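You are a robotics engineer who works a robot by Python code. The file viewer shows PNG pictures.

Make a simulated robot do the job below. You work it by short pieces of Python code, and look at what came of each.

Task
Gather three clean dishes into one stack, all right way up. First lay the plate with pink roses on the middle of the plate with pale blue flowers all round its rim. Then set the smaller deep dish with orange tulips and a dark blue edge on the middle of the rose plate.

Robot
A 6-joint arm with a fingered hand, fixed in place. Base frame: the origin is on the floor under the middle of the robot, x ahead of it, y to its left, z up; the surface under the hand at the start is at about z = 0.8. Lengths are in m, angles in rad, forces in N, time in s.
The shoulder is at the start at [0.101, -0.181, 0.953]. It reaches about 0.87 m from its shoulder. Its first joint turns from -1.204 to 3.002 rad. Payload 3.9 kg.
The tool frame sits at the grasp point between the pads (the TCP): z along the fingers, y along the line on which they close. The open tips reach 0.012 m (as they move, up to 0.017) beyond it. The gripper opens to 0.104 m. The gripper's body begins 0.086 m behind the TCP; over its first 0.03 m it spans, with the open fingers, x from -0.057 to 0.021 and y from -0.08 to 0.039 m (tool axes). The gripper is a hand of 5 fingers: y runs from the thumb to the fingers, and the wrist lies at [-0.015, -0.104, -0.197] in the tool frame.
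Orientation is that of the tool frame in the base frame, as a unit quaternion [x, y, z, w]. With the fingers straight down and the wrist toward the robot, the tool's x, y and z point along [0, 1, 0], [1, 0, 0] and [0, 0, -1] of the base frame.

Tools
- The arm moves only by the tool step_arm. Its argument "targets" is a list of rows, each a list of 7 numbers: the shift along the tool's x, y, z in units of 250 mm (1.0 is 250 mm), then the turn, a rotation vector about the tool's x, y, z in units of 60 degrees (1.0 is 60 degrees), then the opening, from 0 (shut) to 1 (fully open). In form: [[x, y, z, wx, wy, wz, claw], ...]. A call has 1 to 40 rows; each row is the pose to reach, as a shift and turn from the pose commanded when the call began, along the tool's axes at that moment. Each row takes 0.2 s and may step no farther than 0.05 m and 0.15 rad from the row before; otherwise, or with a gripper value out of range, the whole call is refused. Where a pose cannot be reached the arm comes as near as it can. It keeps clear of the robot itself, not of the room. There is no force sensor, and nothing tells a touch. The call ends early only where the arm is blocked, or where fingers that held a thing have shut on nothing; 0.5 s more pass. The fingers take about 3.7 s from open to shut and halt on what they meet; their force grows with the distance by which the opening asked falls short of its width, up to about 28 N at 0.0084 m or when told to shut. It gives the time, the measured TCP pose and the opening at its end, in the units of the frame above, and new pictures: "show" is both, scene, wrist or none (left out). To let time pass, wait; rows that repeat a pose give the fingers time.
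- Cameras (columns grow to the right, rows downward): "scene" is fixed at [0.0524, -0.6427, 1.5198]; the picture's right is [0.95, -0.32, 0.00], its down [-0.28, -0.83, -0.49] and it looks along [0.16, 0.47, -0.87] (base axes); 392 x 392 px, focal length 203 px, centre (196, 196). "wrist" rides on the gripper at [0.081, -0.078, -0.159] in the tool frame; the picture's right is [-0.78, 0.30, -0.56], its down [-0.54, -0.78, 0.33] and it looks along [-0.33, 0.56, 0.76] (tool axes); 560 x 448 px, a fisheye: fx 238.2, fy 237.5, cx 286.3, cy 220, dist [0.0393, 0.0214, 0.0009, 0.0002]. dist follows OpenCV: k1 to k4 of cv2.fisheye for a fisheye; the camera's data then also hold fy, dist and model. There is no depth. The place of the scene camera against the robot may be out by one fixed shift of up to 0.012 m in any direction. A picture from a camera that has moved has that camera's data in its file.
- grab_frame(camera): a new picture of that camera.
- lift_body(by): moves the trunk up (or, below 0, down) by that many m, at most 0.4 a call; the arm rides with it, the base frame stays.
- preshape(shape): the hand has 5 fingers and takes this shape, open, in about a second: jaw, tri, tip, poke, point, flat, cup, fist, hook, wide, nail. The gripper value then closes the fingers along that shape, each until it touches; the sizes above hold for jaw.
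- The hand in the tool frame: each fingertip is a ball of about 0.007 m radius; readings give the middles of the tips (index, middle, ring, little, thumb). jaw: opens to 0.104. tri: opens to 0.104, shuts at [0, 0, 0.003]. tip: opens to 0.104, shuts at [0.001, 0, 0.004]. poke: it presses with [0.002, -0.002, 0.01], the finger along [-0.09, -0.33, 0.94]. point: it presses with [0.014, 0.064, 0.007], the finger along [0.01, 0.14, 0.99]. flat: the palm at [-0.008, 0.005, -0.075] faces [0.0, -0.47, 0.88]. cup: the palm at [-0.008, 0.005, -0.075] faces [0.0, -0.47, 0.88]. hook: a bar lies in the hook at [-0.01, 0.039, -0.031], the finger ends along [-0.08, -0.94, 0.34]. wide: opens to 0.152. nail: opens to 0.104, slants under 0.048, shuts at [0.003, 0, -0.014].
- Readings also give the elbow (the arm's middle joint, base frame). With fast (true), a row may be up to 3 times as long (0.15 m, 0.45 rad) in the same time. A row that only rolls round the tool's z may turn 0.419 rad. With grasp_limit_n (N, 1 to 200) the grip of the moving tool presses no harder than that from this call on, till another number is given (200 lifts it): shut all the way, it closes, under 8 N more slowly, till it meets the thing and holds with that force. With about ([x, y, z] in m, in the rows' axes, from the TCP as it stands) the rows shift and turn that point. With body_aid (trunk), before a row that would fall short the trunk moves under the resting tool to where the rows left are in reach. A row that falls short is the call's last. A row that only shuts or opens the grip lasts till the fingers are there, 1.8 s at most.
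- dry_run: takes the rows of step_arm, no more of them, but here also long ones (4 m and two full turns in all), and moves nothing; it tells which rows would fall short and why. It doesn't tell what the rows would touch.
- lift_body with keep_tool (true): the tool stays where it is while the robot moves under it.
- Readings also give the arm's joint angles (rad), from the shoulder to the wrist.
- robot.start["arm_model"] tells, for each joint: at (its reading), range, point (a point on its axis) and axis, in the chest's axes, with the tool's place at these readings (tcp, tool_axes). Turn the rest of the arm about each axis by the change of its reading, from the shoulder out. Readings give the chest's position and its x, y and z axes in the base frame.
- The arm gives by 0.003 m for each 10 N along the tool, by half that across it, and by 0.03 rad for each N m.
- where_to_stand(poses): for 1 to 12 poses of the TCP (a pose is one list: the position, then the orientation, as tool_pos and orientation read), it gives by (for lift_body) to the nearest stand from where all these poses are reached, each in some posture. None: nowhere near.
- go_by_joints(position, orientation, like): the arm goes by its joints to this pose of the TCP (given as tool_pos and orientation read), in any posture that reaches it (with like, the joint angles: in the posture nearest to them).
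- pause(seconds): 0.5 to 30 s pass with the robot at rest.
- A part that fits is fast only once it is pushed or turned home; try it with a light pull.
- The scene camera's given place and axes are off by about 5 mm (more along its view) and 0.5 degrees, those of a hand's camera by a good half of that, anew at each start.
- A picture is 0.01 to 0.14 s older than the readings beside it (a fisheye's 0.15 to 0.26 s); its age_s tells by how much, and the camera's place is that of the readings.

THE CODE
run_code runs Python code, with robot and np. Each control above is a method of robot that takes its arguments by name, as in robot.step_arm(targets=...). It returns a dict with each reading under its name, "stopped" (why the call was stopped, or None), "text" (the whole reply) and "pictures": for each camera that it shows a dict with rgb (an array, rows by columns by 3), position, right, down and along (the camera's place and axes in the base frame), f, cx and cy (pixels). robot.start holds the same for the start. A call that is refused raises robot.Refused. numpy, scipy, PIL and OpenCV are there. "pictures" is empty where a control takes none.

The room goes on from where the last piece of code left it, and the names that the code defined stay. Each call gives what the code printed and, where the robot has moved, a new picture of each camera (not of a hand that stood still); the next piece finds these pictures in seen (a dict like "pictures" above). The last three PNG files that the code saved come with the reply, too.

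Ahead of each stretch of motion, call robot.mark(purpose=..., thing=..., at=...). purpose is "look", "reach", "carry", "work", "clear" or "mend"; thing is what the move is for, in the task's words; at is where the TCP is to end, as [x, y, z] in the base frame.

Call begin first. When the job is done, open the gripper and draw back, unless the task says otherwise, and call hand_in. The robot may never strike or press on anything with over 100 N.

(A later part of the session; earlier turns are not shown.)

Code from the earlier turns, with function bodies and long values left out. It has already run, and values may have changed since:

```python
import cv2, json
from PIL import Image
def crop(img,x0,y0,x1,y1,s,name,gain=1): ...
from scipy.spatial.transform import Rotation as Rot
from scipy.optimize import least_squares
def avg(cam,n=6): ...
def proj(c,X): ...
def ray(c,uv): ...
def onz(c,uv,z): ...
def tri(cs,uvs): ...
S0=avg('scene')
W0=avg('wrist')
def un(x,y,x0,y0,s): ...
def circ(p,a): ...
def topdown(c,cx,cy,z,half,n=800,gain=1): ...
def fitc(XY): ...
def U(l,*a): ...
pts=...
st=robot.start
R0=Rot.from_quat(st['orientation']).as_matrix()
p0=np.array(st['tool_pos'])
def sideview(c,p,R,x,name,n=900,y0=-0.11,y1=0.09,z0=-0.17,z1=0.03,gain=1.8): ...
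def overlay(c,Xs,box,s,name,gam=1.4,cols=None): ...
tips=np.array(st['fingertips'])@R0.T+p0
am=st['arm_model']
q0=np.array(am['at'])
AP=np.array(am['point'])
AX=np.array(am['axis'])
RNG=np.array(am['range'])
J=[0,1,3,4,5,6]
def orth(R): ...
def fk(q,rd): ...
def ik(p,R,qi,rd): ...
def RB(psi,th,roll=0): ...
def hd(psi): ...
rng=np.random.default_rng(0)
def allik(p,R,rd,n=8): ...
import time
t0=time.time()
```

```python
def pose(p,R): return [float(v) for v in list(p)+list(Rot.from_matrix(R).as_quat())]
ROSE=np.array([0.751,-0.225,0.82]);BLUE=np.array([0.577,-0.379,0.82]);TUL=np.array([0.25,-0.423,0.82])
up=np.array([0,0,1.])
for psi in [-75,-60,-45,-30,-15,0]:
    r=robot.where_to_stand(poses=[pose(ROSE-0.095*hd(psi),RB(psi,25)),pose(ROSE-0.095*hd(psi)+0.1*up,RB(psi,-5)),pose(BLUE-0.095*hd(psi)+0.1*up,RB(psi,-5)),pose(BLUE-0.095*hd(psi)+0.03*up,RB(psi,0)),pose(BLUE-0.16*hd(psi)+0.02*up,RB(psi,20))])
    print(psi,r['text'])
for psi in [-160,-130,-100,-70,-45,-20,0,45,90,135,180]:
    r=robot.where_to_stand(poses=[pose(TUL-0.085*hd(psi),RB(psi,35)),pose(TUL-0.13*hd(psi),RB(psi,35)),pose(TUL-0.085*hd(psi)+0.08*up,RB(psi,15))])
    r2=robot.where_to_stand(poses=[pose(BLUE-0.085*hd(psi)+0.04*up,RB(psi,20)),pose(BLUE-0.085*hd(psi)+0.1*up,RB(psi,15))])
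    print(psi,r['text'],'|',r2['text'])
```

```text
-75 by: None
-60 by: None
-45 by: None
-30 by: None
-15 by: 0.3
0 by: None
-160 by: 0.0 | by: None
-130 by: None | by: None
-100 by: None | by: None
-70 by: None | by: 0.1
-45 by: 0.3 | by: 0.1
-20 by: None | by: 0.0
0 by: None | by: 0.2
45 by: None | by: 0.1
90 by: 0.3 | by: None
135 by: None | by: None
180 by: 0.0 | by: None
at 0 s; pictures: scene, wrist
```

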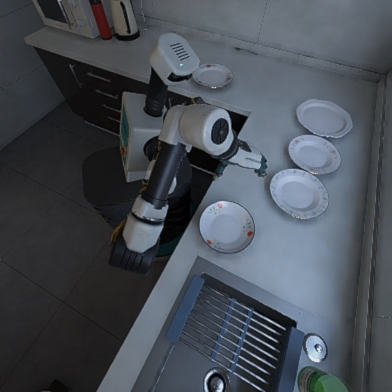

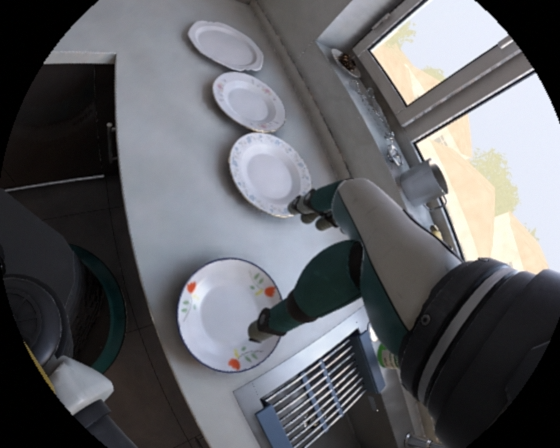

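```python
AXn=AX[J]/np.linalg.norm(AX[J],axis=1)[:,None];APn=AP[J];TA=orth(np.array(am['tool_axes']).T);TC=np.array(am['tcp'])
def skew(a): return np.array([[0,-a[2],a[1]],[a[2],0,-a[0]],[-a[1],a[0],0]])
KS=[skew(a) for a in AXn]
def fkv(X,C,c):
    n=len(X);R=np.tile(C,(n,1,1));t=np.tile(c,(n,1));ps=[];ax=[]
    for k in range(6):
        ps.append(R@APn[k]+t);ax.append(R@AXn[k])
        d=(X[:,k]-q0[J[k]])[:,None,None]
        r=np.eye(3)+np.sin(d)*KS[k]+(1-np.cos(d))*(KS[k]@KS[k])
        t=t+np.einsum('nij,nj->ni',R,APn[k]-r@APn[k]);R=R@r
    return R@TC+t,R@TA,np.stack(ps,1),np.stack(ax,1)
def ikv(p,Rt,X,C,c,it=40):
    X=X.copy()
    for i in range(it):
        pp,RR,ps,ax=fkv(X,C,c)
        e=np.c_[p-pp,0.2*Rot.from_matrix(Rt@RR.transpose(0,2,1)).as_rotvec()]
        if np.abs(e).max()<1e-5: break
        Jm=np.concatenate([np.cross(ax,pp[:,None]-ps),0.2*ax],2).transpose(0,2,1)
        dq=np.einsum('nji,nj->ni',Jm,np.linalg.solve(Jm@Jm.transpose(0,2,1)+1e-5*np.eye(6),e[...,None])[...,0])
        X+=dq/np.maximum(1,np.abs(dq).max(1)/0.5)[:,None]
    return X,np.linalg.norm(e,axis=1)
LO,HI=RNG[J,0],RNG[J,1]
def chest(rd,h=0): return orth(np.array(rd['chest axes']).T),np.array(rd['chest position'])+h*up
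def sols(p,R,C,c,n=40,slack=0):
    X,e=ikv(p,R,rng.uniform(LO,HI,(n,6)),C,c,30)
    X=(X+np.pi)%(2*np.pi)-np.pi;out=[]
    for x in X[(e<1e-3)&(X>LO-slack).all(1)&(X<HI+slack).all(1)]:
        if not any(np.abs(x-o).max()<0.05 for o in out): out.append(x)
    return sorted(out,key=lambda x:(round(x[1]/1.57-.5),x[4]))
def show(name,p,R,h,rd=st,slack=0):
    C,c=chest(rd,h)
    for x in sols(p,R,C,c,slack=slack):
        ps=fkv(x[None],C,c)[2][0]
        print(name,x.round(2),'marg %.2f'%min((x-LO).min(),(HI-x).min()),'elb',ps[2].round(2),'w',ps[4].round(2))
for h in [0.15,0.3]:
    for psi in [-60,-45,-30,-15,0]:
        show(f'h{h} rose {psi}',ROSE-0.095*hd(psi),RB(psi,22),h)
    for psi in [-80,-60,-45,-30,-15,0,20,45]:
        show(f'h{h} blue {psi}',BLUE-0.095*hd(psi)+0.03*up,RB(psi,0),h)
    for psi in [-160,-130,-100,-70,-45,-20,0,45,90,135,180]:
        show(f'h{h} tul {psi}',TUL-0.085*hd(psi),RB(psi,35),h)
```

```text
h0.15 rose -60 [ 1.17 -0.25  1.22  2.45  1.77  0.97] marg 0.15 elb [ 0.36 -0.1   0.9 ] w [ 0.64 -0.01  0.99]
h0.15 rose -45 [ 0.99 -0.22  1.56  2.55  1.77  0.63] marg 0.19 elb [ 0.32 -0.11  0.86] w [ 0.59 -0.05  0.99]
h0.15 rose -30 [ 0.87 -0.1   1.76  2.78  1.78  0.39] marg 0.09 elb [ 0.29 -0.15  0.83] w [ 0.55 -0.09  0.99]
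h0.15 rose -15 [ 0.82 -0.31  1.74 -0.44 -1.66 -2.98] marg 0.02 elb [ 0.27 -0.08  0.83] w [ 0.52 -0.15  0.99]
h0.15 rose 0 [ 0.79  0.32  1.81 -2.82  1.69  0.08] marg 0.04 elb [ 0.26 -0.29  0.83] w [ 0.51 -0.21  0.99]
h0.15 blue -80 [ 0.8  -0.34  1.46 -1.24 -1.67 -1.93] marg 0.06 elb [ 0.26 -0.07  0.83] w [ 0.54 -0.09  0.95]
h0.15 blue -80 [ 0.77 -0.22  1.87  1.96  1.81  0.86] marg 0.18 elb [ 0.26 -0.11  0.82] w [ 0.54 -0.09  0.95]
h0.15 blue -60 [ 0.51 -0.12  2.24  2.27  1.69  0.59] marg 0.28 elb [ 0.18 -0.14  0.78] w [ 0.44 -0.12  0.95]
h0.15 blue -45 [ 0.39 -0.37  2.14 -0.89 -1.31 -2.66] marg 0.03 elb [ 0.14 -0.06  0.8 ] w [ 0.38 -0.16  0.95]
h0.15 blue -45 [0.38 0.24 2.39 2.72 1.74 0.64] marg 0.12 elb [ 0.14 -0.26  0.78] w [ 0.38 -0.16  0.95]
h0.15 blue -30 [ 0.25 -0.13  2.36 -0.49 -1.37 -2.82] marg 0.16 elb [ 0.1  -0.14  0.77] w [ 0.33 -0.22  0.95]
h0.15 blue -30 [-0.68  2.35  2.48  0.07 -1.42 -0.42] marg 0.04 elb [ 0.32 -0.42  1.19] w [ 0.33 -0.22  0.95]
h0.15 blue -15 [-0.02  0.52  2.48 -0.05 -1.26 -2.47] marg 0.04 elb [ 0.02 -0.34  0.82] w [ 0.3  -0.29  0.95]
h0.15 blue -15 [-0.02  1.52  2.42 -2.84  1.1   1.48] marg 0.02 elb [ 0.12 -0.51  1.08] w [ 0.3  -0.29  0.95]
h0.15 blue -15 [-0.55  1.62  2.43 -0.26 -1.1  -1.19] marg 0.08 elb [ 0.13 -0.51  1.09] w [ 0.3  -0.29  0.95]
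h0.15 tul -160 [-0.19  2.11  2.23  1.75 -1.11  0.37] marg 0.28 elb [ 0.21 -0.47  1.23] w [ 0.43 -0.37  1.02]
h0.15 tul -130 [-0.29  2.27  2.11 -1.43  0.98  3.  ] marg 0.01 elb [ 0.25 -0.43  1.25] w [ 0.38 -0.29  1.02]
h0.15 tul 180 [ 0.31  1.29  2.07  1.45 -1.94  0.52] marg 0.07 elb [ 0.13 -0.5   1.01] w [ 0.44 -0.44  1.02]
h0.15 tul 180 [-0.09  1.88  2.07  1.78 -1.31  0.49] marg 0.44 elb [ 0.17 -0.5   1.18] w [ 0.44 -0.44  1.02]
h0.3 rose -60 [ 1.21 -0.36  0.4  -0.81 -1.24 -1.58] marg 0.05 elb [ 0.35 -0.07  1.07] w [ 0.64 -0.01  0.99]
h0.3 rose -60 [ 1.15 -0.21  0.78  2.49  1.39  1.24] marg 0.19 elb [ 0.35 -0.11  1.05] w [ 0.64 -0.01  0.99]
h0.3 rose -45 [ 0.9  -0.36  0.95 -0.78 -1.25 -2.06] marg 0.04 elb [ 0.29 -0.06  1.  ] w [ 0.59 -0.05  0.99]
h0.3 rose -45 [ 0.88 -0.17  1.24  2.59  1.4   0.84] marg 0.23 elb [ 0.29 -0.12  0.98] w [ 0.59 -0.05  0.99]
h0.3 rose -30 [ 0.74 -0.33  1.26 -0.63 -1.22 -2.47] marg 0.07 elb [ 0.25 -0.07  0.97] w [ 0.55 -0.09  0.99]
h0.3 rose -30 [ 0.73 -0.07  1.47  2.8   1.37  0.52] marg 0.06 elb [ 0.25 -0.16  0.96] w [ 0.55 -0.09  0.99]
h0.3 rose -15 [ 0.65 -0.24  1.47 -0.39 -1.24 -2.84] marg 0.16 elb [ 0.22 -0.1   0.95] w [ 0.52 -0.15  0.99]
h0.3 blue -80 [ 0.7  -0.27  1.12 -1.18 -1.47 -1.53] marg 0.13 elb [ 0.24 -0.09  0.96] w [ 0.54 -0.09  0.95]
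h0.3 blue -80 [ 0.66 -0.15  1.53  2.09  1.6   1.26] marg 0.25 elb [ 0.23 -0.13  0.95] w [ 0.54 -0.09  0.95]
h0.3 blue -60 [ 0.39 -0.28  1.54 -1.14 -1.17 -1.9 ] marg 0.12 elb [ 0.14 -0.09  0.94] w [ 0.44 -0.12  0.95]
h0.3 blue -60 [ 0.36 -0.07  1.9   2.3   1.38  0.96] marg 0.33 elb [ 0.13 -0.16  0.92] w [ 0.44 -0.12  0.95]
h0.3 blue -45 [ 0.2  -0.23  1.78 -0.93 -0.98 -2.19] marg 0.18 elb [ 0.08 -0.11  0.93] w [ 0.38 -0.16  0.95]
h0.3 blue -45 [0.19 0.14 2.06 2.6  1.26 0.85] marg 0.26 elb [ 0.08 -0.23  0.92] w [ 0.38 -0.16  0.95]
h0.3 blue -30 [ 0.05 -0.06  1.96 -0.59 -0.87 -2.46] marg 0.34 elb [ 0.03 -0.16  0.93] w [ 0.33 -0.22  0.95]
h0.3 blue -15 [-0.09  0.24  2.05 -0.22 -0.76 -2.58] marg 0.42 elb [-0.01 -0.26  0.95] w [ 0.3  -0.29  0.95]
h0.3 blue 0 [-0.22  0.62  2.03  0.08 -0.52 -2.59] marg 0.41 elb [-0.02 -0.37  1.01] w [ 0.28 -0.36  0.95]
h0.3 blue 0 [-1.1   2.08  1.85 -0.87 -0.97 -0.29] marg 0.05 elb [ 0.27 -0.47  1.24] w [ 0.28 -0.36  0.95]
h0.3 blue 0 [-1.08  2.47  2.11  2.66  1.25  2.8 ] marg 0.07 elb [ 0.36 -0.39  1.26] w [ 0.28 -0.36  0.95]
h0.3 blue 20 [-0.26  1.01  1.59 -0.82  0.27 -1.51] marg 0.89 elb [ 0.02 -0.46  1.09] w [ 0.3  -0.46  0.95]
h0.3 blue 20 [-0.99  2.    1.54 -1.61 -0.72  0.17] marg 0.16 elb [ 0.24 -0.48  1.25] w [ 0.3  -0.46  0.95]
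h0.3 blue 20 [-0.91  1.98  1.95  1.99  0.71  2.71] marg 0.25 elb [ 0.24 -0.48  1.26] w [ 0.3  -0.46  0.95]
h0.3 blue 45 [ 0.13  1.1   1.43  2.1  -0.88  1.74] marg 0.76 elb [ 0.1  -0.48  1.1 ] w [ 0.36 -0.57  0.95]
h0.3 blue 45 [ 0.2   0.93  1.03 -1.02  1.07 -1.78] marg 0.94 elb [ 0.1  -0.45  1.05] w [ 0.36 -0.58  0.95]
h0.3 blue 45 [-1.13  2.05  1.43  1.11  0.92 -2.9 ] marg 0.02 elb [ 0.25 -0.48  1.24] w [ 0.36 -0.58  0.95]
h0.3 tul -160 [ 0.35  0.84  1.64 -2.39  1.91  2.83] marg 0.10 elb [ 0.13 -0.43  1.03] w [ 0.43 -0.37  1.02]
h0.3 tul -160 [-0.82  2.43  2.    1.68 -0.52  0.49] marg 0.13 elb [ 0.34 -0.4   1.32] w [ 0.43 -0.37  1.02]
h0.3 tul -160 [-0.87  2.34  1.61 -1.02  0.63  3.  ] marg 0.00 elb [ 0.33 -0.42  1.3 ] w [ 0.43 -0.37  1.02]
h0.3 tul -130 [ 0.22  0.75  1.95 -2.58  1.97  2.48] marg 0.04 elb [ 0.1  -0.41  1.01] w [ 0.38 -0.29  1.02]
h0.3 tul -130 [-0.85  2.44  2.24  1.03 -0.65  0.69] marg 0.12 elb [ 0.35 -0.39  1.31] w [ 0.38 -0.29  1.02]
h0.3 tul -100 [-0.03  0.01  2.27 -0.32 -1.93 -1.5 ] marg 0.08 elb [ 0.01 -0.19  0.93] w [ 0.3  -0.24  1.02]
h0.3 tul -100 [-0.03  0.77  2.24 -2.7   1.87  2.14] marg 0.13 elb [ 0.04 -0.41  1.02] w [ 0.3  -0.24  1.02]
h0.3 tul -100 [-0.98  2.36  2.44  0.52 -0.96  0.6 ] marg 0.08 elb [ 0.34 -0.41  1.28] w [ 0.3  -0.24  1.02]
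h0.3 tul -70 [-0.39  0.02  2.46 -0.28 -1.6  -1.93] marg 0.06 elb [-0.1  -0.19  0.99] w [ 0.2  -0.24  1.02]
h0.3 tul -70 [-0.4   1.03  2.43 -2.75  1.53  1.97] marg 0.08 elb [ 0.01 -0.47  1.11] w [ 0.2  -0.24  1.02]
h0.3 tul -45 [-0.83  0.46  2.51 -0.14 -1.18 -1.87] marg 0.01 elb [-0.16 -0.33  1.11] w [ 0.13 -0.28  1.02]
h0.3 tul 135 [-0.03  1.27  1.64  1.48 -1.42  0.8 ] marg 0.59 elb [ 0.09 -0.5   1.15] w [ 0.37 -0.57  1.02]
h0.3 tul 135 [ 0.08  1.21  1.19 -1.68  1.48 -2.77] marg 0.24 elb [ 0.1  -0.49  1.13] w [ 0.37 -0.57  1.02]
h0.3 tul 135 [-0.72  1.99  1.58  2.31 -0.74  0.53] marg 0.43 elb [ 0.23 -0.48  1.29] w [ 0.37 -0.57  1.02]
h0.3 tul 135 [-0.8   1.84  1.27 -0.71  0.88 -2.99] marg 0.02 elb [ 0.19 -0.5   1.26] w [ 0.37 -0.57  1.02]
h0.3 tul 180 [-0.82  2.38  1.82  2.11 -0.55  0.33] marg 0.19 elb [ 0.33 -0.41  1.32] w [ 0.44 -0.44  1.02]
at 0 s; pictures: none, as the robot has not moved
```

```python
t0=time.time()
def by(ps):
    r=robot.where_to_stand(poses=ps);return r['by']
def stretched(el):
    d=np.array([np.cos(np.radians(el)),0,np.sin(np.radians(el))])
    x=np.array([0,1.,0]);w=np.cross(d,x)
    a=np.array([0,0.602,0.799]);b=np.cross(a,[1,0,0])
    return d,orth(np.c_[x,w,d]@np.c_[[1,0,0],b,a].T)
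res={}
for el in [40,65]:
    d,R=stretched(el);o=np.array([0.05,-0.30,1.2])
    out=[]
    for s in np.arange(0.70,1.06,0.015):
        out.append((round(s,3),by([pose(o+s*d,R)])))
    print(el,out,time.time()-t0);res[el]=out
    for h in [0,0.1,0.2,0.3]:
        C,c=chest(st,h)
        C2=np.eye(3);c2=c+C@APn[1]-APn[1]
        ok=[s for s in np.arange(0.6,1.06,0.015) if sols(o+s*d,R,C2,c2,n=15)]
        print('model',h,max(ok) if ok else None)
```

```text
40 [(np.float64(0.7), 0.3), (np.float64(0.715), 0.3), (np.float64(0.73), 0.3), (np.float64(0.745), 0.3), (np.float64(0.76), 0.3), (np.float64(0.775), 0.3), (np.float64(0.79), 0.3), (np.float64(0.805), 0.3), (np.float64(0.82), 0.3), (np.float64(0.835), 0.3), (np.float64(0.85), None), (np.float64(0.865), None), (np.float64(0.88), None), (np.float64(0.895), None), (np.float64(0.91), None), (np.float64(0.925), None), (np.float64(0.94), None), (np.float64(0.955), None), (np.float64(0.97), None), (np.float64(0.985), None), (np.float64(1.0), None), (np.float64(1.015), None), (np.float64(1.03), None), (np.float64(1.045), None), (np.float64(1.06), None)] 1.359046459197998
model 0 0.66
model 0.1 0.7650000000000001
model 0.2 0.8400000000000002
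model 0.3 0.9150000000000003
65 [(np.float64(0.7), 0.2), (np.float64(0.715), 0.3), (np.float64(0.73), 0.3), (np.float64(0.745), 0.3), (np.float64(0.76), 0.3), (np.float64(0.775), 0.3), (np.float64(0.79), 0.3), (np.float64(0.805), 0.3), (np.float64(0.82), 0.3), (np.float64(0.835), 0.3), (np.float64(0.85), 0.3), (np.float64(0.865), 0.3), (np.float64(0.88), 0.3), (np.float64(0.895), None), (np.float64(0.91), None), (np.float64(0.925), None), (np.float64(0.94), None), (np.float64(0.955), None), (np.float64(0.97), None), (np.float64(0.985), None), (np.float64(1.0), None), (np.float64(1.015), None), (np.float64(1.03), None), (np.float64(1.045), None), (np.float64(1.06), None)] 4.7053382396698
model 0 0.615
model 0.1 0.7050000000000001
model 0.2 0.8100000000000002
model 0.3 0.9150000000000003
at 0 s; pictures: scene, wrist
```

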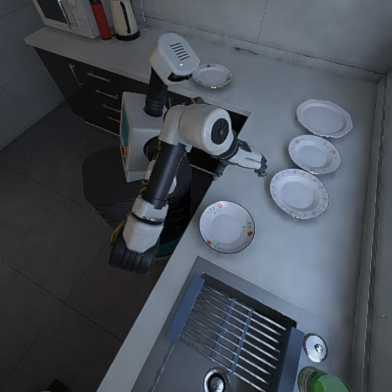

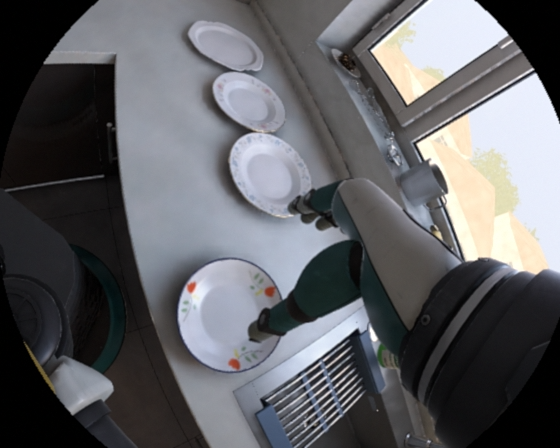

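```python
def fake(h): return {'chest axes':np.eye(3),'chest position':np.array([0.0,-0.1815,0.9521+h])-APn[1]}
for h in [0.22,0.3]:
    rd=fake(h)
    for psi in [-50,-40,-30,-20,-10]:
        show(f'h{h} rose {psi}',ROSE-0.095*hd(psi),RB(psi,22),0,rd)
    for psi in [-60,-45,-30,-15,0,20,45]:
        show(f'h{h} blue {psi}',BLUE-0.095*hd(psi)+0.03*up,RB(psi,0),0,rd)
    for psi in [-100,-70,-45,-20,0,20,45,70,90,135]:
        show(f'h{h} tul {psi}',TUL-0.085*hd(psi),RB(psi,35),0,rd)
```

```text
h0.22 rose -40 [ 0.93 -0.3   0.57 -0.63 -1.22 -2.1 ] marg 0.10 elb [ 0.27 -0.09  1.01] w [ 0.58 -0.06  0.99]
h0.22 rose -40 [ 0.9  -0.12  0.84  2.69  1.35  0.79] marg 0.17 elb [ 0.28 -0.14  0.99] w [ 0.58 -0.06  0.99]
h0.22 rose -30 [ 0.78 -0.27  0.88 -0.54 -1.27 -2.41] marg 0.13 elb [ 0.25 -0.09  0.97] w [ 0.55 -0.09  0.99]
h0.22 rose -30 [ 0.76 -0.06  1.08  2.82  1.38  0.54] marg 0.04 elb [ 0.25 -0.16  0.95] w [ 0.55 -0.09  0.99]
h0.22 rose -20 [ 0.69 -0.23  1.08 -0.42 -1.29 -2.68] marg 0.17 elb [ 0.23 -0.11  0.94] w [ 0.53 -0.13  0.99]
h0.22 rose -10 [ 0.64 -0.16  1.21 -0.26 -1.33 -2.91] marg 0.09 elb [ 0.22 -0.13  0.93] w [ 0.52 -0.17  0.99]
h0.22 blue -60 [ 0.38 -0.25  1.36 -1.06 -1.32 -2.01] marg 0.15 elb [ 0.15 -0.1   0.89] w [ 0.44 -0.12  0.95]
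h0.22 blue -60 [ 0.35 -0.06  1.72  2.32  1.5   0.86] marg 0.34 elb [ 0.14 -0.16  0.87] w [ 0.44 -0.12  0.95]
h0.22 blue -45 [ 0.2  -0.21  1.66 -0.86 -1.18 -2.34] marg 0.19 elb [ 0.09 -0.11  0.86] w [ 0.38 -0.16  0.95]
h0.22 blue -45 [0.18 0.12 1.93 2.64 1.42 0.7 ] marg 0.22 elb [ 0.09 -0.22  0.85] w [ 0.38 -0.16  0.95]
h0.22 blue -30 [ 0.06 -0.07  1.89 -0.51 -1.13 -2.63] marg 0.33 elb [ 0.05 -0.16  0.84] w [ 0.33 -0.22  0.95]
h0.22 blue -15 [-0.06  0.21  2.03 -0.09 -1.09 -2.76] marg 0.24 elb [ 0.01 -0.25  0.85] w [ 0.3  -0.29  0.95]
h0.22 blue 0 [-0.19  0.6   2.05  0.33 -0.89 -2.8 ] marg 0.21 elb [-0.02 -0.37  0.9 ] w [ 0.28 -0.36  0.95]
h0.22 blue 0 [-0.18  1.03  1.84 -2.44  0.65  0.39] marg 0.42 elb [-0.   -0.47  1.  ] w [ 0.28 -0.36  0.95]
h0.22 blue 0 [-1.13  2.12  1.84 -0.71 -0.66 -0.37] marg 0.02 elb [ 0.17 -0.46  1.22] w [ 0.28 -0.36  0.95]
h0.22 blue 0 [-1.12  2.54  2.05  2.81  0.9   2.8 ] marg 0.03 elb [ 0.26 -0.37  1.27] w [ 0.28 -0.36  0.95]
h0.22 blue 20 [-0.2   1.04  1.49 -1.43  0.56 -0.84] marg 0.96 elb [-0.   -0.47  1.  ] w [ 0.3  -0.46  0.95]
h0.22 blue 20 [-1.07  2.12  1.5  -1.79 -0.49  0.52] marg 0.08 elb [ 0.17 -0.46  1.23] w [ 0.3  -0.46  0.95]
h0.22 blue 20 [-1.01  2.11  1.9   2.07  0.49  2.85] marg 0.14 elb [ 0.16 -0.46  1.24] w [ 0.3  -0.46  0.95]
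h0.22 blue 45 [ 0.22  0.95  1.34  1.73 -1.16  2.02] marg 0.84 elb [ 0.07 -0.45  0.99] w [ 0.36 -0.57  0.95]
h0.22 blue 45 [ 0.29  0.87  0.87 -1.36  1.26 -1.55] marg 0.75 elb [ 0.09 -0.44  0.98] w [ 0.36 -0.58  0.95]
h0.22 tul -70 [-0.25  0.98  2.38 -2.48  1.88  1.81] marg 0.13 elb [-0.02 -0.46  0.99] w [ 0.2  -0.24  1.02]
h0.22 tul 135 [ 0.26  0.95  1.45  1.14 -1.99  0.75] marg 0.01 elb [ 0.08 -0.45  0.99] w [ 0.37 -0.57  1.02]
h0.22 tul 135 [ 0.33  1.03  1.03 -2.09  1.9  -2.79] marg 0.11 elb [ 0.08 -0.47  1.02] w [ 0.37 -0.57  1.02]
h0.22 tul 135 [-1.09  2.28  1.33  2.72 -0.96  0.36] marg 0.07 elb [ 0.2  -0.43  1.25] w [ 0.37 -0.57  1.02]
h0.22 tul 135 [-1.12  2.06  1.12 -0.52  1.08 -2.99] marg 0.01 elb [ 0.15 -0.47  1.21] w [ 0.37 -0.57  1.02]
h0.3 rose -30 [ 0.79 -0.24  0.59 -0.58 -1.02 -2.26] marg 0.16 elb [ 0.25 -0.1   1.05] w [ 0.55 -0.09  0.99]
h0.3 rose -30 [ 0.76 -0.06  0.82  2.8   1.13  0.63] marg 0.07 elb [ 0.25 -0.16  1.03] w [ 0.55 -0.09  0.99]
h0.3 rose -20 [ 0.67 -0.2   0.84 -0.43 -1.05 -2.58] marg 0.20 elb [ 0.23 -0.12  1.02] w [ 0.53 -0.13  0.99]
h0.3 rose -10 [ 0.61 -0.14  1.   -0.26 -1.09 -2.86] marg 0.15 elb [ 0.21 -0.13  1.  ] w [ 0.52 -0.17  0.99]
h0.3 blue -60 [ 0.35 -0.21  1.14 -1.1  -1.18 -1.78] marg 0.19 elb [ 0.14 -0.11  0.96] w [ 0.44 -0.12  0.95]
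h0.3 blue -60 [ 0.32 -0.06  1.51  2.3   1.34  1.04] marg 0.35 elb [ 0.13 -0.16  0.95] w [ 0.44 -0.12  0.95]
h0.3 blue -45 [ 0.15 -0.17  1.45 -0.91 -1.   -2.12] marg 0.23 elb [ 0.08 -0.13  0.93] w [ 0.38 -0.16  0.95]
h0.3 blue -45 [0.13 0.09 1.74 2.58 1.21 0.82] marg 0.28 elb [ 0.07 -0.21  0.93] w [ 0.38 -0.16  0.95]
h0.3 blue -30 [ 0.   -0.05  1.67 -0.58 -0.89 -2.46] marg 0.35 elb [ 0.03 -0.17  0.92] w [ 0.33 -0.22  0.95]
h0.3 blue -15 [-0.11  0.17  1.81 -0.16 -0.83 -2.73] marg 0.27 elb [-0.01 -0.24  0.92] w [ 0.3  -0.29  0.95]
h0.3 blue 0 [-0.18  0.45  1.84  0.3  -0.72 -2.97] marg 0.04 elb [-0.03 -0.33  0.95] w [ 0.28 -0.36  0.95]
h0.3 blue 0 [-0.17  0.79  1.63 -2.42  0.52  0.08] marg 0.44 elb [-0.01 -0.42  1.02] w [ 0.28 -0.36  0.95]
h0.3 blue 20 [-0.16  0.78  1.71  1.12 -0.63  2.7 ] marg 0.30 elb [-0.01 -0.41  1.02] w [ 0.3  -0.46  0.95]
h0.3 blue 20 [-0.11  0.8   1.29 -1.44  0.6  -1.12] marg 1.04 elb [ 0.   -0.42  1.02] w [ 0.3  -0.46  0.95]
h0.3 blue 45 [ 0.31  0.79  1.07  1.64 -1.19  1.8 ] marg 0.81 elb [ 0.1  -0.42  1.04] w [ 0.36 -0.57  0.95]
h0.3 blue 45 [ 0.39  0.74  0.56 -1.42  1.25 -1.81] marg 0.53 elb [ 0.12 -0.41  1.04] w [ 0.36 -0.58  0.95]
h0.3 tul -100 [-0.06  0.    1.99 -0.33 -1.97 -1.52] marg 0.04 elb [ 0.01 -0.18  0.92] w [ 0.3  -0.24  1.02]
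h0.3 tul -70 [-0.37  0.01  2.26 -0.29 -1.78 -2.  ] marg 0.23 elb [-0.09 -0.18  0.93] w [ 0.2  -0.24  1.02]
h0.3 tul -70 [-0.37  0.76  2.24 -2.75  1.73  1.62] marg 0.11 elb [-0.06 -0.41  1.02] w [ 0.2  -0.24  1.02]
h0.3 tul -45 [-0.71  0.34  2.43 -0.01 -1.53 -2.11] marg 0.08 elb [-0.18 -0.29  1.  ] w [ 0.13 -0.28  1.02]
h0.3 tul -45 [-0.72  1.23  2.32 -2.63  1.26  1.63] marg 0.19 elb [-0.05 -0.49  1.15] w [ 0.13 -0.28  1.02]
h0.3 tul 90 [-0.65  1.52  1.54  1.93 -0.97  1.3 ] marg 0.50 elb [ 0.01 -0.51  1.22] w [ 0.24 -0.61  1.02]
h0.3 tul 90 [-0.45  1.28  1.1  -1.32  1.22 -2.22] marg 0.71 elb [-0.01 -0.5   1.16] w [ 0.24 -0.61  1.02]
h0.3 tul 90 [-1.03  1.87  1.45  2.53 -0.72  0.98] marg 0.13 elb [ 0.1  -0.5   1.28] w [ 0.24 -0.61  1.02]
h0.3 tul 90 [-1.13  1.71  1.21 -0.51  0.83 -2.5 ] marg 0.02 elb [ 0.05 -0.51  1.25] w [ 0.24 -0.61  1.02]
h0.3 tul 135 [ 0.28  0.79  1.24  0.92 -1.88  0.58] marg 0.12 elb [ 0.09 -0.42  1.04] w [ 0.37 -0.57  1.02]
h0.3 tul 135 [ 0.34  0.91  0.86 -2.22  1.75 -2.9 ] marg 0.10 elb [ 0.1  -0.44  1.07] w [ 0.37 -0.57  1.02]
at 0 s; pictures: none, as the robot has not moved
```

```python
for h in [0.1,0.2,0.3]: show(f'start h{h}',p0,R0,0,fake(h),slack=0.3)
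for pr,pb,pt in [(-20,-25,-50),(-15,-20,-45),(-25,-30,-55),(-15,-35,-60)]:
    a=[pose(ROSE-0.095*hd(pr),RB(pr,25)),pose(ROSE-0.095*hd(pr)+0.08*up,RB(pr,-8))]
    b=[pose(BLUE-0.095*hd(pb)+0.08*up,RB(pb,-8)),pose(BLUE-0.095*hd(pb)+0.03*up,RB(pb,0)),pose(BLUE-0.15*hd(pb)+0.03*up,RB(pb,20))]
    c=[pose(TUL-0.085*hd(pt),RB(pt,35)),pose(TUL-0.125*hd(pt)+0.02*up,RB(pt,35)),pose(TUL-0.08*hd(pt)+0.06*up,RB(pt,15))]
    print(pr,pb,pt,by(a),by(b),by(c),by(a+b+c),[by([x]) for x in c])
for h in [0.3,0.36]:
  for pt in [-45,-55,-65]:
    for d,z,th in [(0.085,0,35),(0.125,0.02,35),(0.14,0.06,35),(0.08,0.06,15)]:
        show(f'{h} {pt} {d} {z}',TUL-d*hd(pt)+z*up,RB(pt,th),0,fake(h),slack=0.1)
```

```text
-20 -25 -50 0.1 0.1 None None [0.3, 0.3, None]
-15 -20 -45 0.3 0.1 0.3 0.3 [0.3, 0.3, 0.3]
-25 -30 -55 0.0 None None None [0.3, 0.3, None]
-15 -35 -60 0.3 None None None [0.2, 0.3, None]
0.3 -45 0.085 0 [-0.71  0.34  2.43 -0.01 -1.53 -2.11] marg 0.08 elb [-0.18 -0.29  1.  ] w [ 0.13 -0.28  1.02]
0.3 -45 0.085 0 [-0.72  1.23  2.32 -2.63  1.26  1.63] marg 0.19 elb [-0.05 -0.49  1.15] w [ 0.13 -0.28  1.02]
0.3 -45 0.125 0.02 [-0.75  0.1   2.53 -0.16 -1.57 -2.3 ] marg -0.02 elb [-0.2  -0.21  0.99] w [ 0.1  -0.25  1.04]
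0.3 -45 0.125 0.02 [-0.76  1.21  2.47 -2.69  1.37  1.71] marg 0.04 elb [-0.06 -0.49  1.15] w [ 0.1  -0.25  1.04]
0.3 -45 0.14 0.06 [-0.75  1.39  2.6  -2.62  1.42  1.9 ] marg -0.09 elb [-0.02 -0.51  1.19] w [ 0.09 -0.24  1.08]
0.3 -45 0.08 0.06 [-0.79  0.03  2.48 -0.47 -1.23 -2.28] marg 0.04 elb [-0.21 -0.19  1.  ] w [ 0.09 -0.24  1.03]
0.3 -55 0.085 0 [-0.56  0.15  2.38 -0.14 -1.66 -2.12] marg 0.14 elb [-0.15 -0.23  0.96] w [ 0.16 -0.26  1.02]
0.3 -55 0.085 0 [-0.56  1.    2.3  -2.66  1.48  1.59] marg 0.21 elb [-0.07 -0.46  1.09] w [ 0.16 -0.26  1.02]
0.3 -55 0.125 0.02 [-0.58 -0.11  2.46 -0.34 -1.67 -2.33] marg 0.05 elb [-0.15 -0.14  0.96] w [ 0.13 -0.23  1.04]
0.3 -55 0.125 0.02 [-0.58  0.92  2.45 -2.72  1.62  1.6 ] marg 0.07 elb [-0.09 -0.45  1.07] w [ 0.13 -0.23  1.04]
0.3 -55 0.14 0.06 [-0.53 -0.26  2.58 -0.45 -1.78 -2.49] marg -0.06 elb [-0.13 -0.1   0.96] w [ 0.12 -0.22  1.08]
0.3 -55 0.14 0.06 [-0.53  0.99  2.57 -2.64  1.74  1.7 ] marg -0.05 elb [-0.07 -0.46  1.08] w [ 0.12 -0.22  1.08]
0.3 -55 0.08 0.06 [-0.62 -0.17  2.41 -0.62 -1.33 -2.3 ] marg 0.10 elb [-0.16 -0.13  0.97] w [ 0.12 -0.22  1.03]
0.3 -65 0.085 0 [-0.43  0.04  2.3  -0.25 -1.74 -2.05] marg 0.21 elb [-0.11 -0.2   0.94] w [ 0.18 -0.25  1.02]
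0.3 -65 0.085 0 [-0.43  0.83  2.27 -2.72  1.66  1.6 ] marg 0.15 elb [-0.07 -0.43  1.04] w [ 0.18 -0.25  1.02]
0.3 -65 0.125 0.02 [-0.43 -0.22  2.37 -0.47 -1.74 -2.24] marg 0.14 elb [-0.11 -0.11  0.95] w [ 0.17 -0.21  1.04]
0.3 -65 0.125 0.02 [-0.43  0.7   2.4  -2.81  1.82  1.57] marg 0.05 elb [-0.08 -0.4   1.01] w [ 0.17 -0.21  1.04]
0.3 -65 0.14 0.06 [-0.38 -0.36  2.47 -0.61 -1.82 -2.41] marg 0.04 elb [-0.09 -0.07  0.95] w [ 0.16 -0.2   1.08]
0.3 -65 0.14 0.06 [-0.36  0.72  2.52 -2.76  1.98  1.61] marg -0.00 elb [-0.06 -0.4   1.01] w [ 0.16 -0.2   1.08]
0.3 -65 0.08 0.06 [-0.47 -0.26  2.32 -0.77 -1.42 -2.22] marg 0.14 elb [-0.12 -0.1   0.95] w [ 0.16 -0.2   1.03]
0.36 -45 0.085 0 [-0.68  0.23  2.23 -0.07 -1.35 -2.18] marg 0.28 elb [-0.18 -0.26  1.04] w [ 0.13 -0.28  1.02]
0.36 -45 0.085 0 [-0.68  0.92  2.16 -2.76  1.23  1.36] marg 0.10 elb [-0.1  -0.44  1.14] w [ 0.13 -0.28  1.02]
0.36 -45 0.125 0.02 [-0.76  0.07  2.34 -0.18 -1.37 -2.29] marg 0.18 elb [-0.21 -0.2   1.05] w [ 0.1  -0.25  1.04]
0.36 -45 0.125 0.02 [-0.76  0.9   2.31 -2.83  1.31  1.43] marg 0.03 elb [-0.12 -0.44  1.14] w [ 0.1  -0.25  1.04]
0.36 -45 0.14 0.06 [-0.78 -0.01  2.48 -0.22 -1.47 -2.37] marg 0.03 elb [-0.21 -0.18  1.06] w [ 0.09 -0.24  1.08]
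0.36 -45 0.14 0.06 [-0.79  1.04  2.45 -2.79  1.39  1.59] marg 0.06 elb [-0.1  -0.47  1.17] w [ 0.09 -0.24  1.08]
0.36 -45 0.08 0.06 [-0.79  0.03  2.27 -0.51 -1.05 -2.17] marg 0.24 elb [-0.21 -0.19  1.06] w [ 0.09 -0.24  1.03]
0.36 -55 0.085 0 [-0.57  0.11  2.18 -0.17 -1.45 -2.11] marg 0.33 elb [-0.15 -0.22  1.02] w [ 0.16 -0.26  1.02]
0.36 -55 0.085 0 [-0.57  0.77  2.15 -2.82  1.39  1.4 ] marg 0.05 elb [-0.1  -0.41  1.1 ] w [ 0.16 -0.26  1.02]
0.36 -55 0.125 0.02 [-0.62 -0.09  2.28 -0.31 -1.47 -2.24] marg 0.23 elb [-0.17 -0.15  1.03] w [ 0.13 -0.23  1.04]
0.36 -55 0.125 0.02 [-0.62  0.71  2.29 -2.89  1.5   1.42] marg -0.03 elb [-0.12 -0.4   1.09] w [ 0.13 -0.23  1.04]
0.36 -55 0.14 0.06 [-0.62 -0.2   2.41 -0.39 -1.56 -2.36] marg 0.10 elb [-0.16 -0.12  1.03] w [ 0.12 -0.22  1.08]
0.36 -55 0.14 0.06 [-0.62  0.78  2.43 -2.84  1.62  1.5 ] marg 0.02 elb [-0.11 -0.41  1.1 ] w [ 0.12 -0.22  1.08]
0.36 -55 0.08 0.06 [-0.65 -0.12  2.22 -0.64 -1.16 -2.14] marg 0.28 elb [-0.18 -0.14  1.03] w [ 0.12 -0.22  1.03]
0.36 -65 0.085 0 [-0.46  0.03  2.12 -0.26 -1.54 -2.  ] marg 0.39 elb [-0.12 -0.19  1.  ] w [ 0.18 -0.25  1.02]
0.36 -65 0.085 0 [-0.46  0.65  2.12 -2.87  1.53  1.46] marg -0.01 elb [-0.09 -0.38  1.06] w [ 0.18 -0.25  1.02]
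0.36 -65 0.125 0.02 [-0.49 -0.17  2.21 -0.42 -1.54 -2.13] marg 0.23 elb [-0.13 -0.13  1.01] w [ 0.17 -0.21  1.04]
0.36 -65 0.14 0.06 [-0.48 -0.3   2.32 -0.52 -1.63 -2.25] marg 0.10 elb [-0.12 -0.09  1.02] w [ 0.16 -0.2   1.08]
0.36 -65 0.14 0.06 [-0.47  0.57  2.39 -2.94  1.79  1.48] marg -0.08 elb [-0.1  -0.36  1.05] w [ 0.16 -0.2   1.08]
0.36 -65 0.08 0.06 [-0.52 -0.2   2.14 -0.75 -1.28 -2.04] marg 0.20 elb [-0.14 -0.12  1.02] w [ 0.16 -0.2   1.03]
0.36 -65 0.08 0.06 [-0.52  0.46  2.34  2.88  1.64  1.36] marg -0.02 elb [-0.12 -0.33  1.04] w [ 0.16 -0.2   1.03]
at 0 s; pictures: scene, wrist
```

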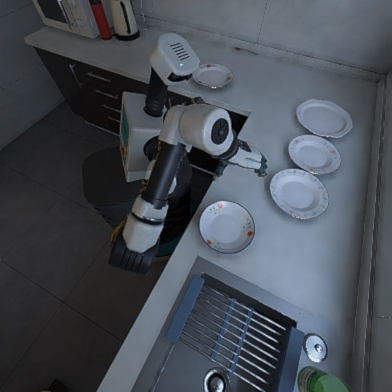

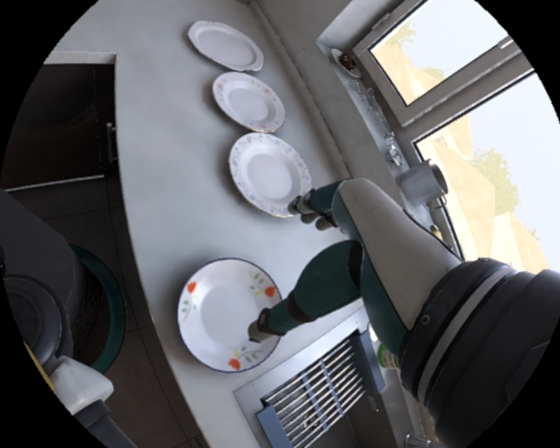

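```python
PR=-15
pre=ROSE-0.20*hd(PR)+0.16*up
robot.mark(purpose='reach',thing='plate with pink roses',at=[float(v) for v in ROSE-0.095*hd(PR)])
r=robot.lift_body(by=0.32)
print(r['text'])
show('pre',pre,RB(PR,25),0,r)
show('g',ROSE-0.095*hd(PR),RB(PR,25),0,r)
print(fk(r['joint angles'],r))
```

```text
t: 4.6
tool_pos: [0.2693, -0.3571, 1.3799]
orientation: [0.708, 0.706, 0.003, -0.001]
width: 0.1039
shape: jaw
fingertips: [[0.0062, 0.0577, 0.0033], [-0.0105, 0.0591, 0.004], [-0.0281, 0.0586, 0.001], [-0.0435, 0.0571, -0.0193], [0.0002, -0.0592, 0.002]]
joint angles: [1.203, 1.477, 0.0, 2.325, 1.902, -2.018, 0.859]
elbow: [0.052, -0.5094, 1.3214]
trunk travel left (down, up): [-0.406, 0.051]
chest position: [-0.0263, -0.0058, 1.3034]
chest axes: [[1.0, 0.0001, -0.0091], [0.0, 1.0, 0.004], [0.0091, -0.004, 1.0]]
pre [ 0.4  -0.38  1.68 -0.5  -1.59 -2.96] marg 0.02 elb [ 0.16 -0.06  1.03] w [ 0.43 -0.12  1.16]
g [ 0.65 -0.16  0.77 -0.34 -0.97 -2.68] marg 0.24 elb [ 0.23 -0.13  1.06] w [ 0.53 -0.15  1.  ]
(array([ 0.267 , -0.3545,  1.3828]), array([[ 0.0052,  1.    ,  0.0072],
       [ 1.    , -0.0052,  0.0008],
       [ 0.0009,  0.0072, -1.    ]]), array([[ 0.0121, -0.114 ,  1.3037],
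       [ 0.0121, -0.1837,  1.3036],
       [ 0.0514, -0.5132,  1.3199],
       [ 0.0811, -0.4689,  1.4062],
       [ 0.161 , -0.3691,  1.5791],
       [ 0.1944, -0.3692,  1.5355]]))
at 5 s; pictures: scene, wrist
```

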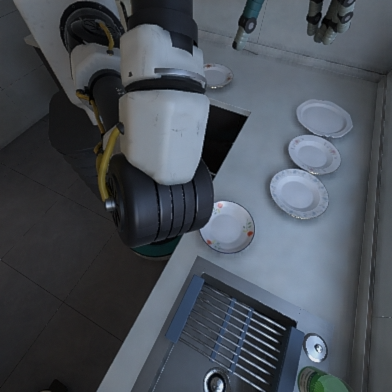

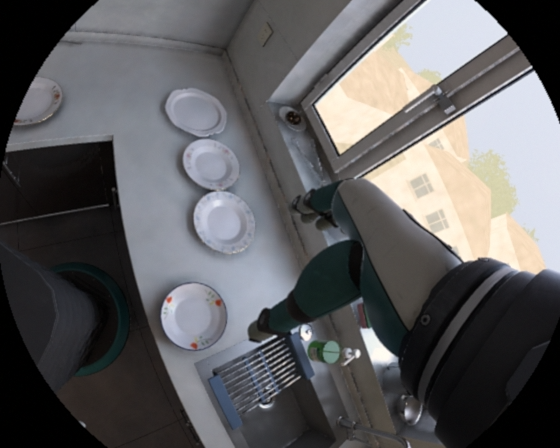

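```python
r1=r;W1=avg('wrist');S1=avg('scene')
C,c=chest(r1)
for psi,p,th in [(-20,[0.56,-0.22,0.96],20),(-20,[0.56,-0.21,0.95],20),(-25,[0.56,-0.22,0.96],20),(-17,[0.57,-0.20,0.94],20)]:
    show(str((psi,p,th)),np.array(p),RB(psi,th),0,r1)
pre=np.array([0.56,-0.21,0.96]);Rpre=RB(-20,20)
xg=sols(pre,Rpre,C,c)[0];xs=np.array(r1['joint angles'])[J]
X=xs+np.linspace(0,1,11)[:,None]*(xg-xs)
pp,RR,ps,_=fkv(X,C,c)
for a,b,e in zip(pp,ps[:,2],ps[:,4]): print(a.round(2),b.round(2),e.round(2))
crop(S1['rgb'],215,0,365,70,6,'a.png',1.8)
crop(W1['rgb'],140,80,280,260,6,'b.png',1.2)
crop(W1['rgb'],145,270,255,380,8,'c.png',1.2)
```

```text
(-20, [0.56, -0.22, 0.96], 20) [ 0.34 -0.28  1.68 -0.46 -1.46 -2.86] marg 0.12 elb [ 0.14 -0.09  1.01] w [ 0.42 -0.15  1.13]
(-20, [0.56, -0.21, 0.95], 20) [ 0.33 -0.3   1.66 -0.49 -1.42 -2.84] marg 0.10 elb [ 0.14 -0.09  1.01] w [ 0.42 -0.14  1.12]
(-25, [0.56, -0.22, 0.96], 20) [ 0.36 -0.3   1.64 -0.53 -1.45 -2.76] marg 0.10 elb [ 0.15 -0.09  1.02] w [ 0.43 -0.14  1.13]
(-17, [0.57, -0.2, 0.94], 20) [ 0.34 -0.3   1.61 -0.46 -1.38 -2.87] marg 0.10 elb [ 0.14 -0.09  1.01] w [ 0.43 -0.14  1.11]
[ 0.27 -0.35  1.38] [ 0.05 -0.51  1.32] [ 0.16 -0.37  1.58]
[ 0.33 -0.36  1.38] [ 0.1  -0.5   1.29] [ 0.21 -0.38  1.56]
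[ 0.4  -0.37  1.36] [ 0.15 -0.48  1.25] [ 0.26 -0.39  1.54]
[ 0.46 -0.37  1.33] [ 0.19 -0.45  1.21] [ 0.31 -0.4   1.5 ]
[ 0.51 -0.38  1.29] [ 0.21 -0.41  1.17] [ 0.35 -0.39  1.45]
[ 0.55 -0.37  1.24] [ 0.22 -0.37  1.12] [ 0.39 -0.37  1.39]
[ 0.58 -0.36  1.18] [ 0.23 -0.31  1.09] [ 0.42 -0.34  1.33]
[ 0.59 -0.34  1.12] [ 0.22 -0.26  1.05] [ 0.43 -0.31  1.27]
[ 0.59 -0.31  1.06] [ 0.2  -0.2   1.03] [ 0.44 -0.26  1.21]
[ 0.58 -0.27  1.  ] [ 0.17 -0.14  1.02] [ 0.44 -0.21  1.16]
[ 0.56 -0.21  0.96] [ 0.14 -0.08  1.02] [ 0.42 -0.14  1.13]
at 5 s; pictures: a.png, b.png, c.png
```

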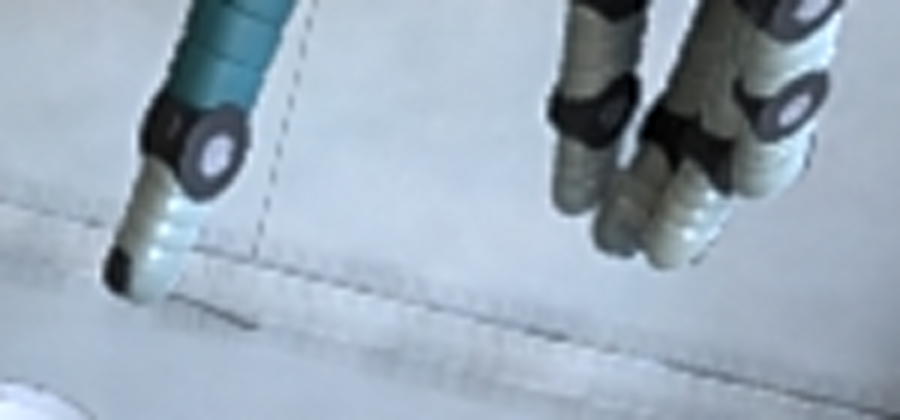

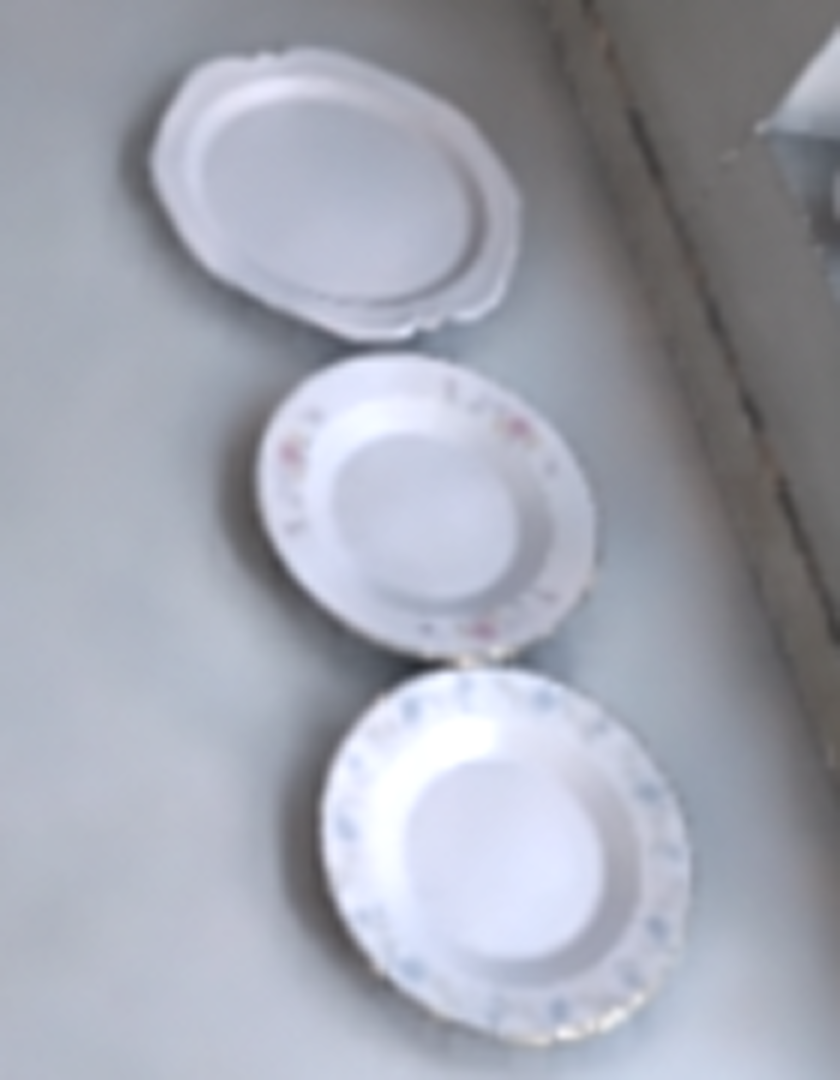

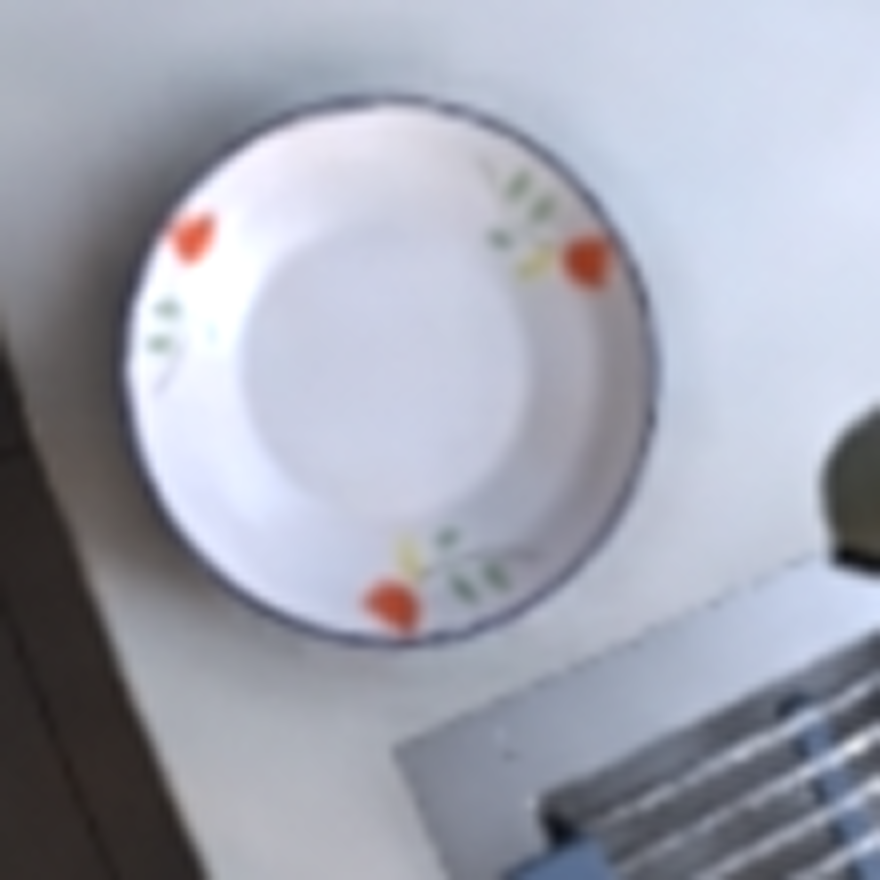

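```python
def rowof(pc,Rc,p,R,g):
    return [float(v) for v in list(Rc.T@(np.array(p)-pc)/0.25)+list(Rot.from_matrix(Rc.T@R).as_rotvec()/np.radians(60))+[g]]
def cur(r): return np.array(r['tool_pos']),Rot.from_quat(r['orientation']).as_matrix()
pc,Rc=cur(r1)
for psi,p,th in [(-20,[0.57,-0.25,0.95],20),(-20,[0.57,-0.28,0.95],20),(-18,[0.58,-0.24,0.94],20),(-15,[0.60,-0.185,0.84],20),(-15,[0.66,-0.2,0.82],20)]:
    show(str((psi,p,th)),np.array(p),RB(psi,th),0,r1)
    print(robot.dry_run(targets=[rowof(pc,Rc,p,RB(psi,th),1)])['text'], by([pose(p,RB(psi,th))]))
```

```text
(-20, [0.57, -0.25, 0.95], 20) [ 0.36 -0.18  1.65 -0.36 -1.45 -2.84] marg 0.17 elb [ 0.15 -0.13  1.01] w [ 0.43 -0.18  1.12]
would fall short: row 1 (row 1: joint 5 at its end (1 is at the shoulder); short by 0.419 m and 2.251 rad; the last pose is in reach with the trunk moved by -0.05 m; with body_aid the robot looks for a place from which the rows are in reach)
fingertips at the last pose, as now bent (base frame): [[0.549, -0.25, 0.897], [0.556, -0.234, 0.896], [0.558, -0.217, 0.897], [0.547, -0.197, 0.906], [0.588, -0.257, 1.008]] -0.1
(-20, [0.57, -0.28, 0.95], 20) [ 0.36 -0.09  1.66 -0.28 -1.46 -2.83] marg 0.17 elb [ 0.15 -0.15  1.  ] w [ 0.43 -0.21  1.12]
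would fall short: row 1 (row 1: joint 5 at its end (1 is at the shoulder); short by 0.398 m and 2.147 rad; another posture of the arm reaches the last pose; with body_aid the robot looks for a place from which the rows are in reach)
fingertips at the last pose, as now bent (base frame): [[0.55, -0.28, 0.897], [0.556, -0.264, 0.896], [0.558, -0.247, 0.897], [0.547, -0.227, 0.906], [0.588, -0.287, 1.008]] 0.0
(-18, [0.58, -0.24, 0.94], 20) [ 0.37 -0.19  1.6  -0.36 -1.4  -2.85] marg 0.15 elb [ 0.15 -0.12  1.01] w [ 0.44 -0.18  1.11]
would fall short: row 1 (row 1: joint 5 at its end (1 is at the shoulder); short by 0.432 m and 2.269 rad; the last pose is in reach with the trunk moved by -0.1 m; with body_aid the robot looks for a place from which the rows are in reach)
fingertips at the last pose, as now bent (base frame): [[0.559, -0.241, 0.887], [0.565, -0.225, 0.886], [0.567, -0.207, 0.887], [0.555, -0.188, 0.895], [0.599, -0.246, 0.998]] -0.1
(-15, [0.6, -0.185, 0.84], 20) [ 0.37 -0.25  1.23 -0.44 -1.06 -2.75] marg 0.15 elb [ 0.15 -0.1   1.01] w [ 0.46 -0.13  1.01]
would fall short: row 1 (row 1: joint 3 at its end (1 is at the shoulder); short by 0.503 m and 2.251 rad; no clear posture reaches the last pose from here; it does with the tool turned by [-0.07, -0.262, 0.0] rad about the base axes; with body_aid the robot looks for a place from which the rows are in reach)
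fingertips at the last pose, as now bent (base frame): [[0.579, -0.187, 0.787], [0.584, -0.171, 0.786], [0.585, -0.153, 0.787], [0.572, -0.135, 0.795], [0.619, -0.191, 0.897]] None
(-15, [0.66, -0.2, 0.82], 20) [ 0.6  -0.17  0.8  -0.41 -0.88 -2.64] marg 0.23 elb [ 0.22 -0.13  1.05] w [ 0.52 -0.15  0.99]
would fall short: row 1 (row 1: joint 2 at its end (1 is at the shoulder); short by 0.361 m and 1.501 rad; another posture of the arm reaches the last pose; with body_aid the robot looks for a place from which the rows are in reach)
fingertips at the last pose, as now bent (base frame): [[0.639, -0.202, 0.767], [0.644, -0.186, 0.766], [0.645, -0.168, 0.767], [0.632, -0.149, 0.775], [0.679, -0.206, 0.877]] -0.2
at 5 s; pictures: scene, wrist
```

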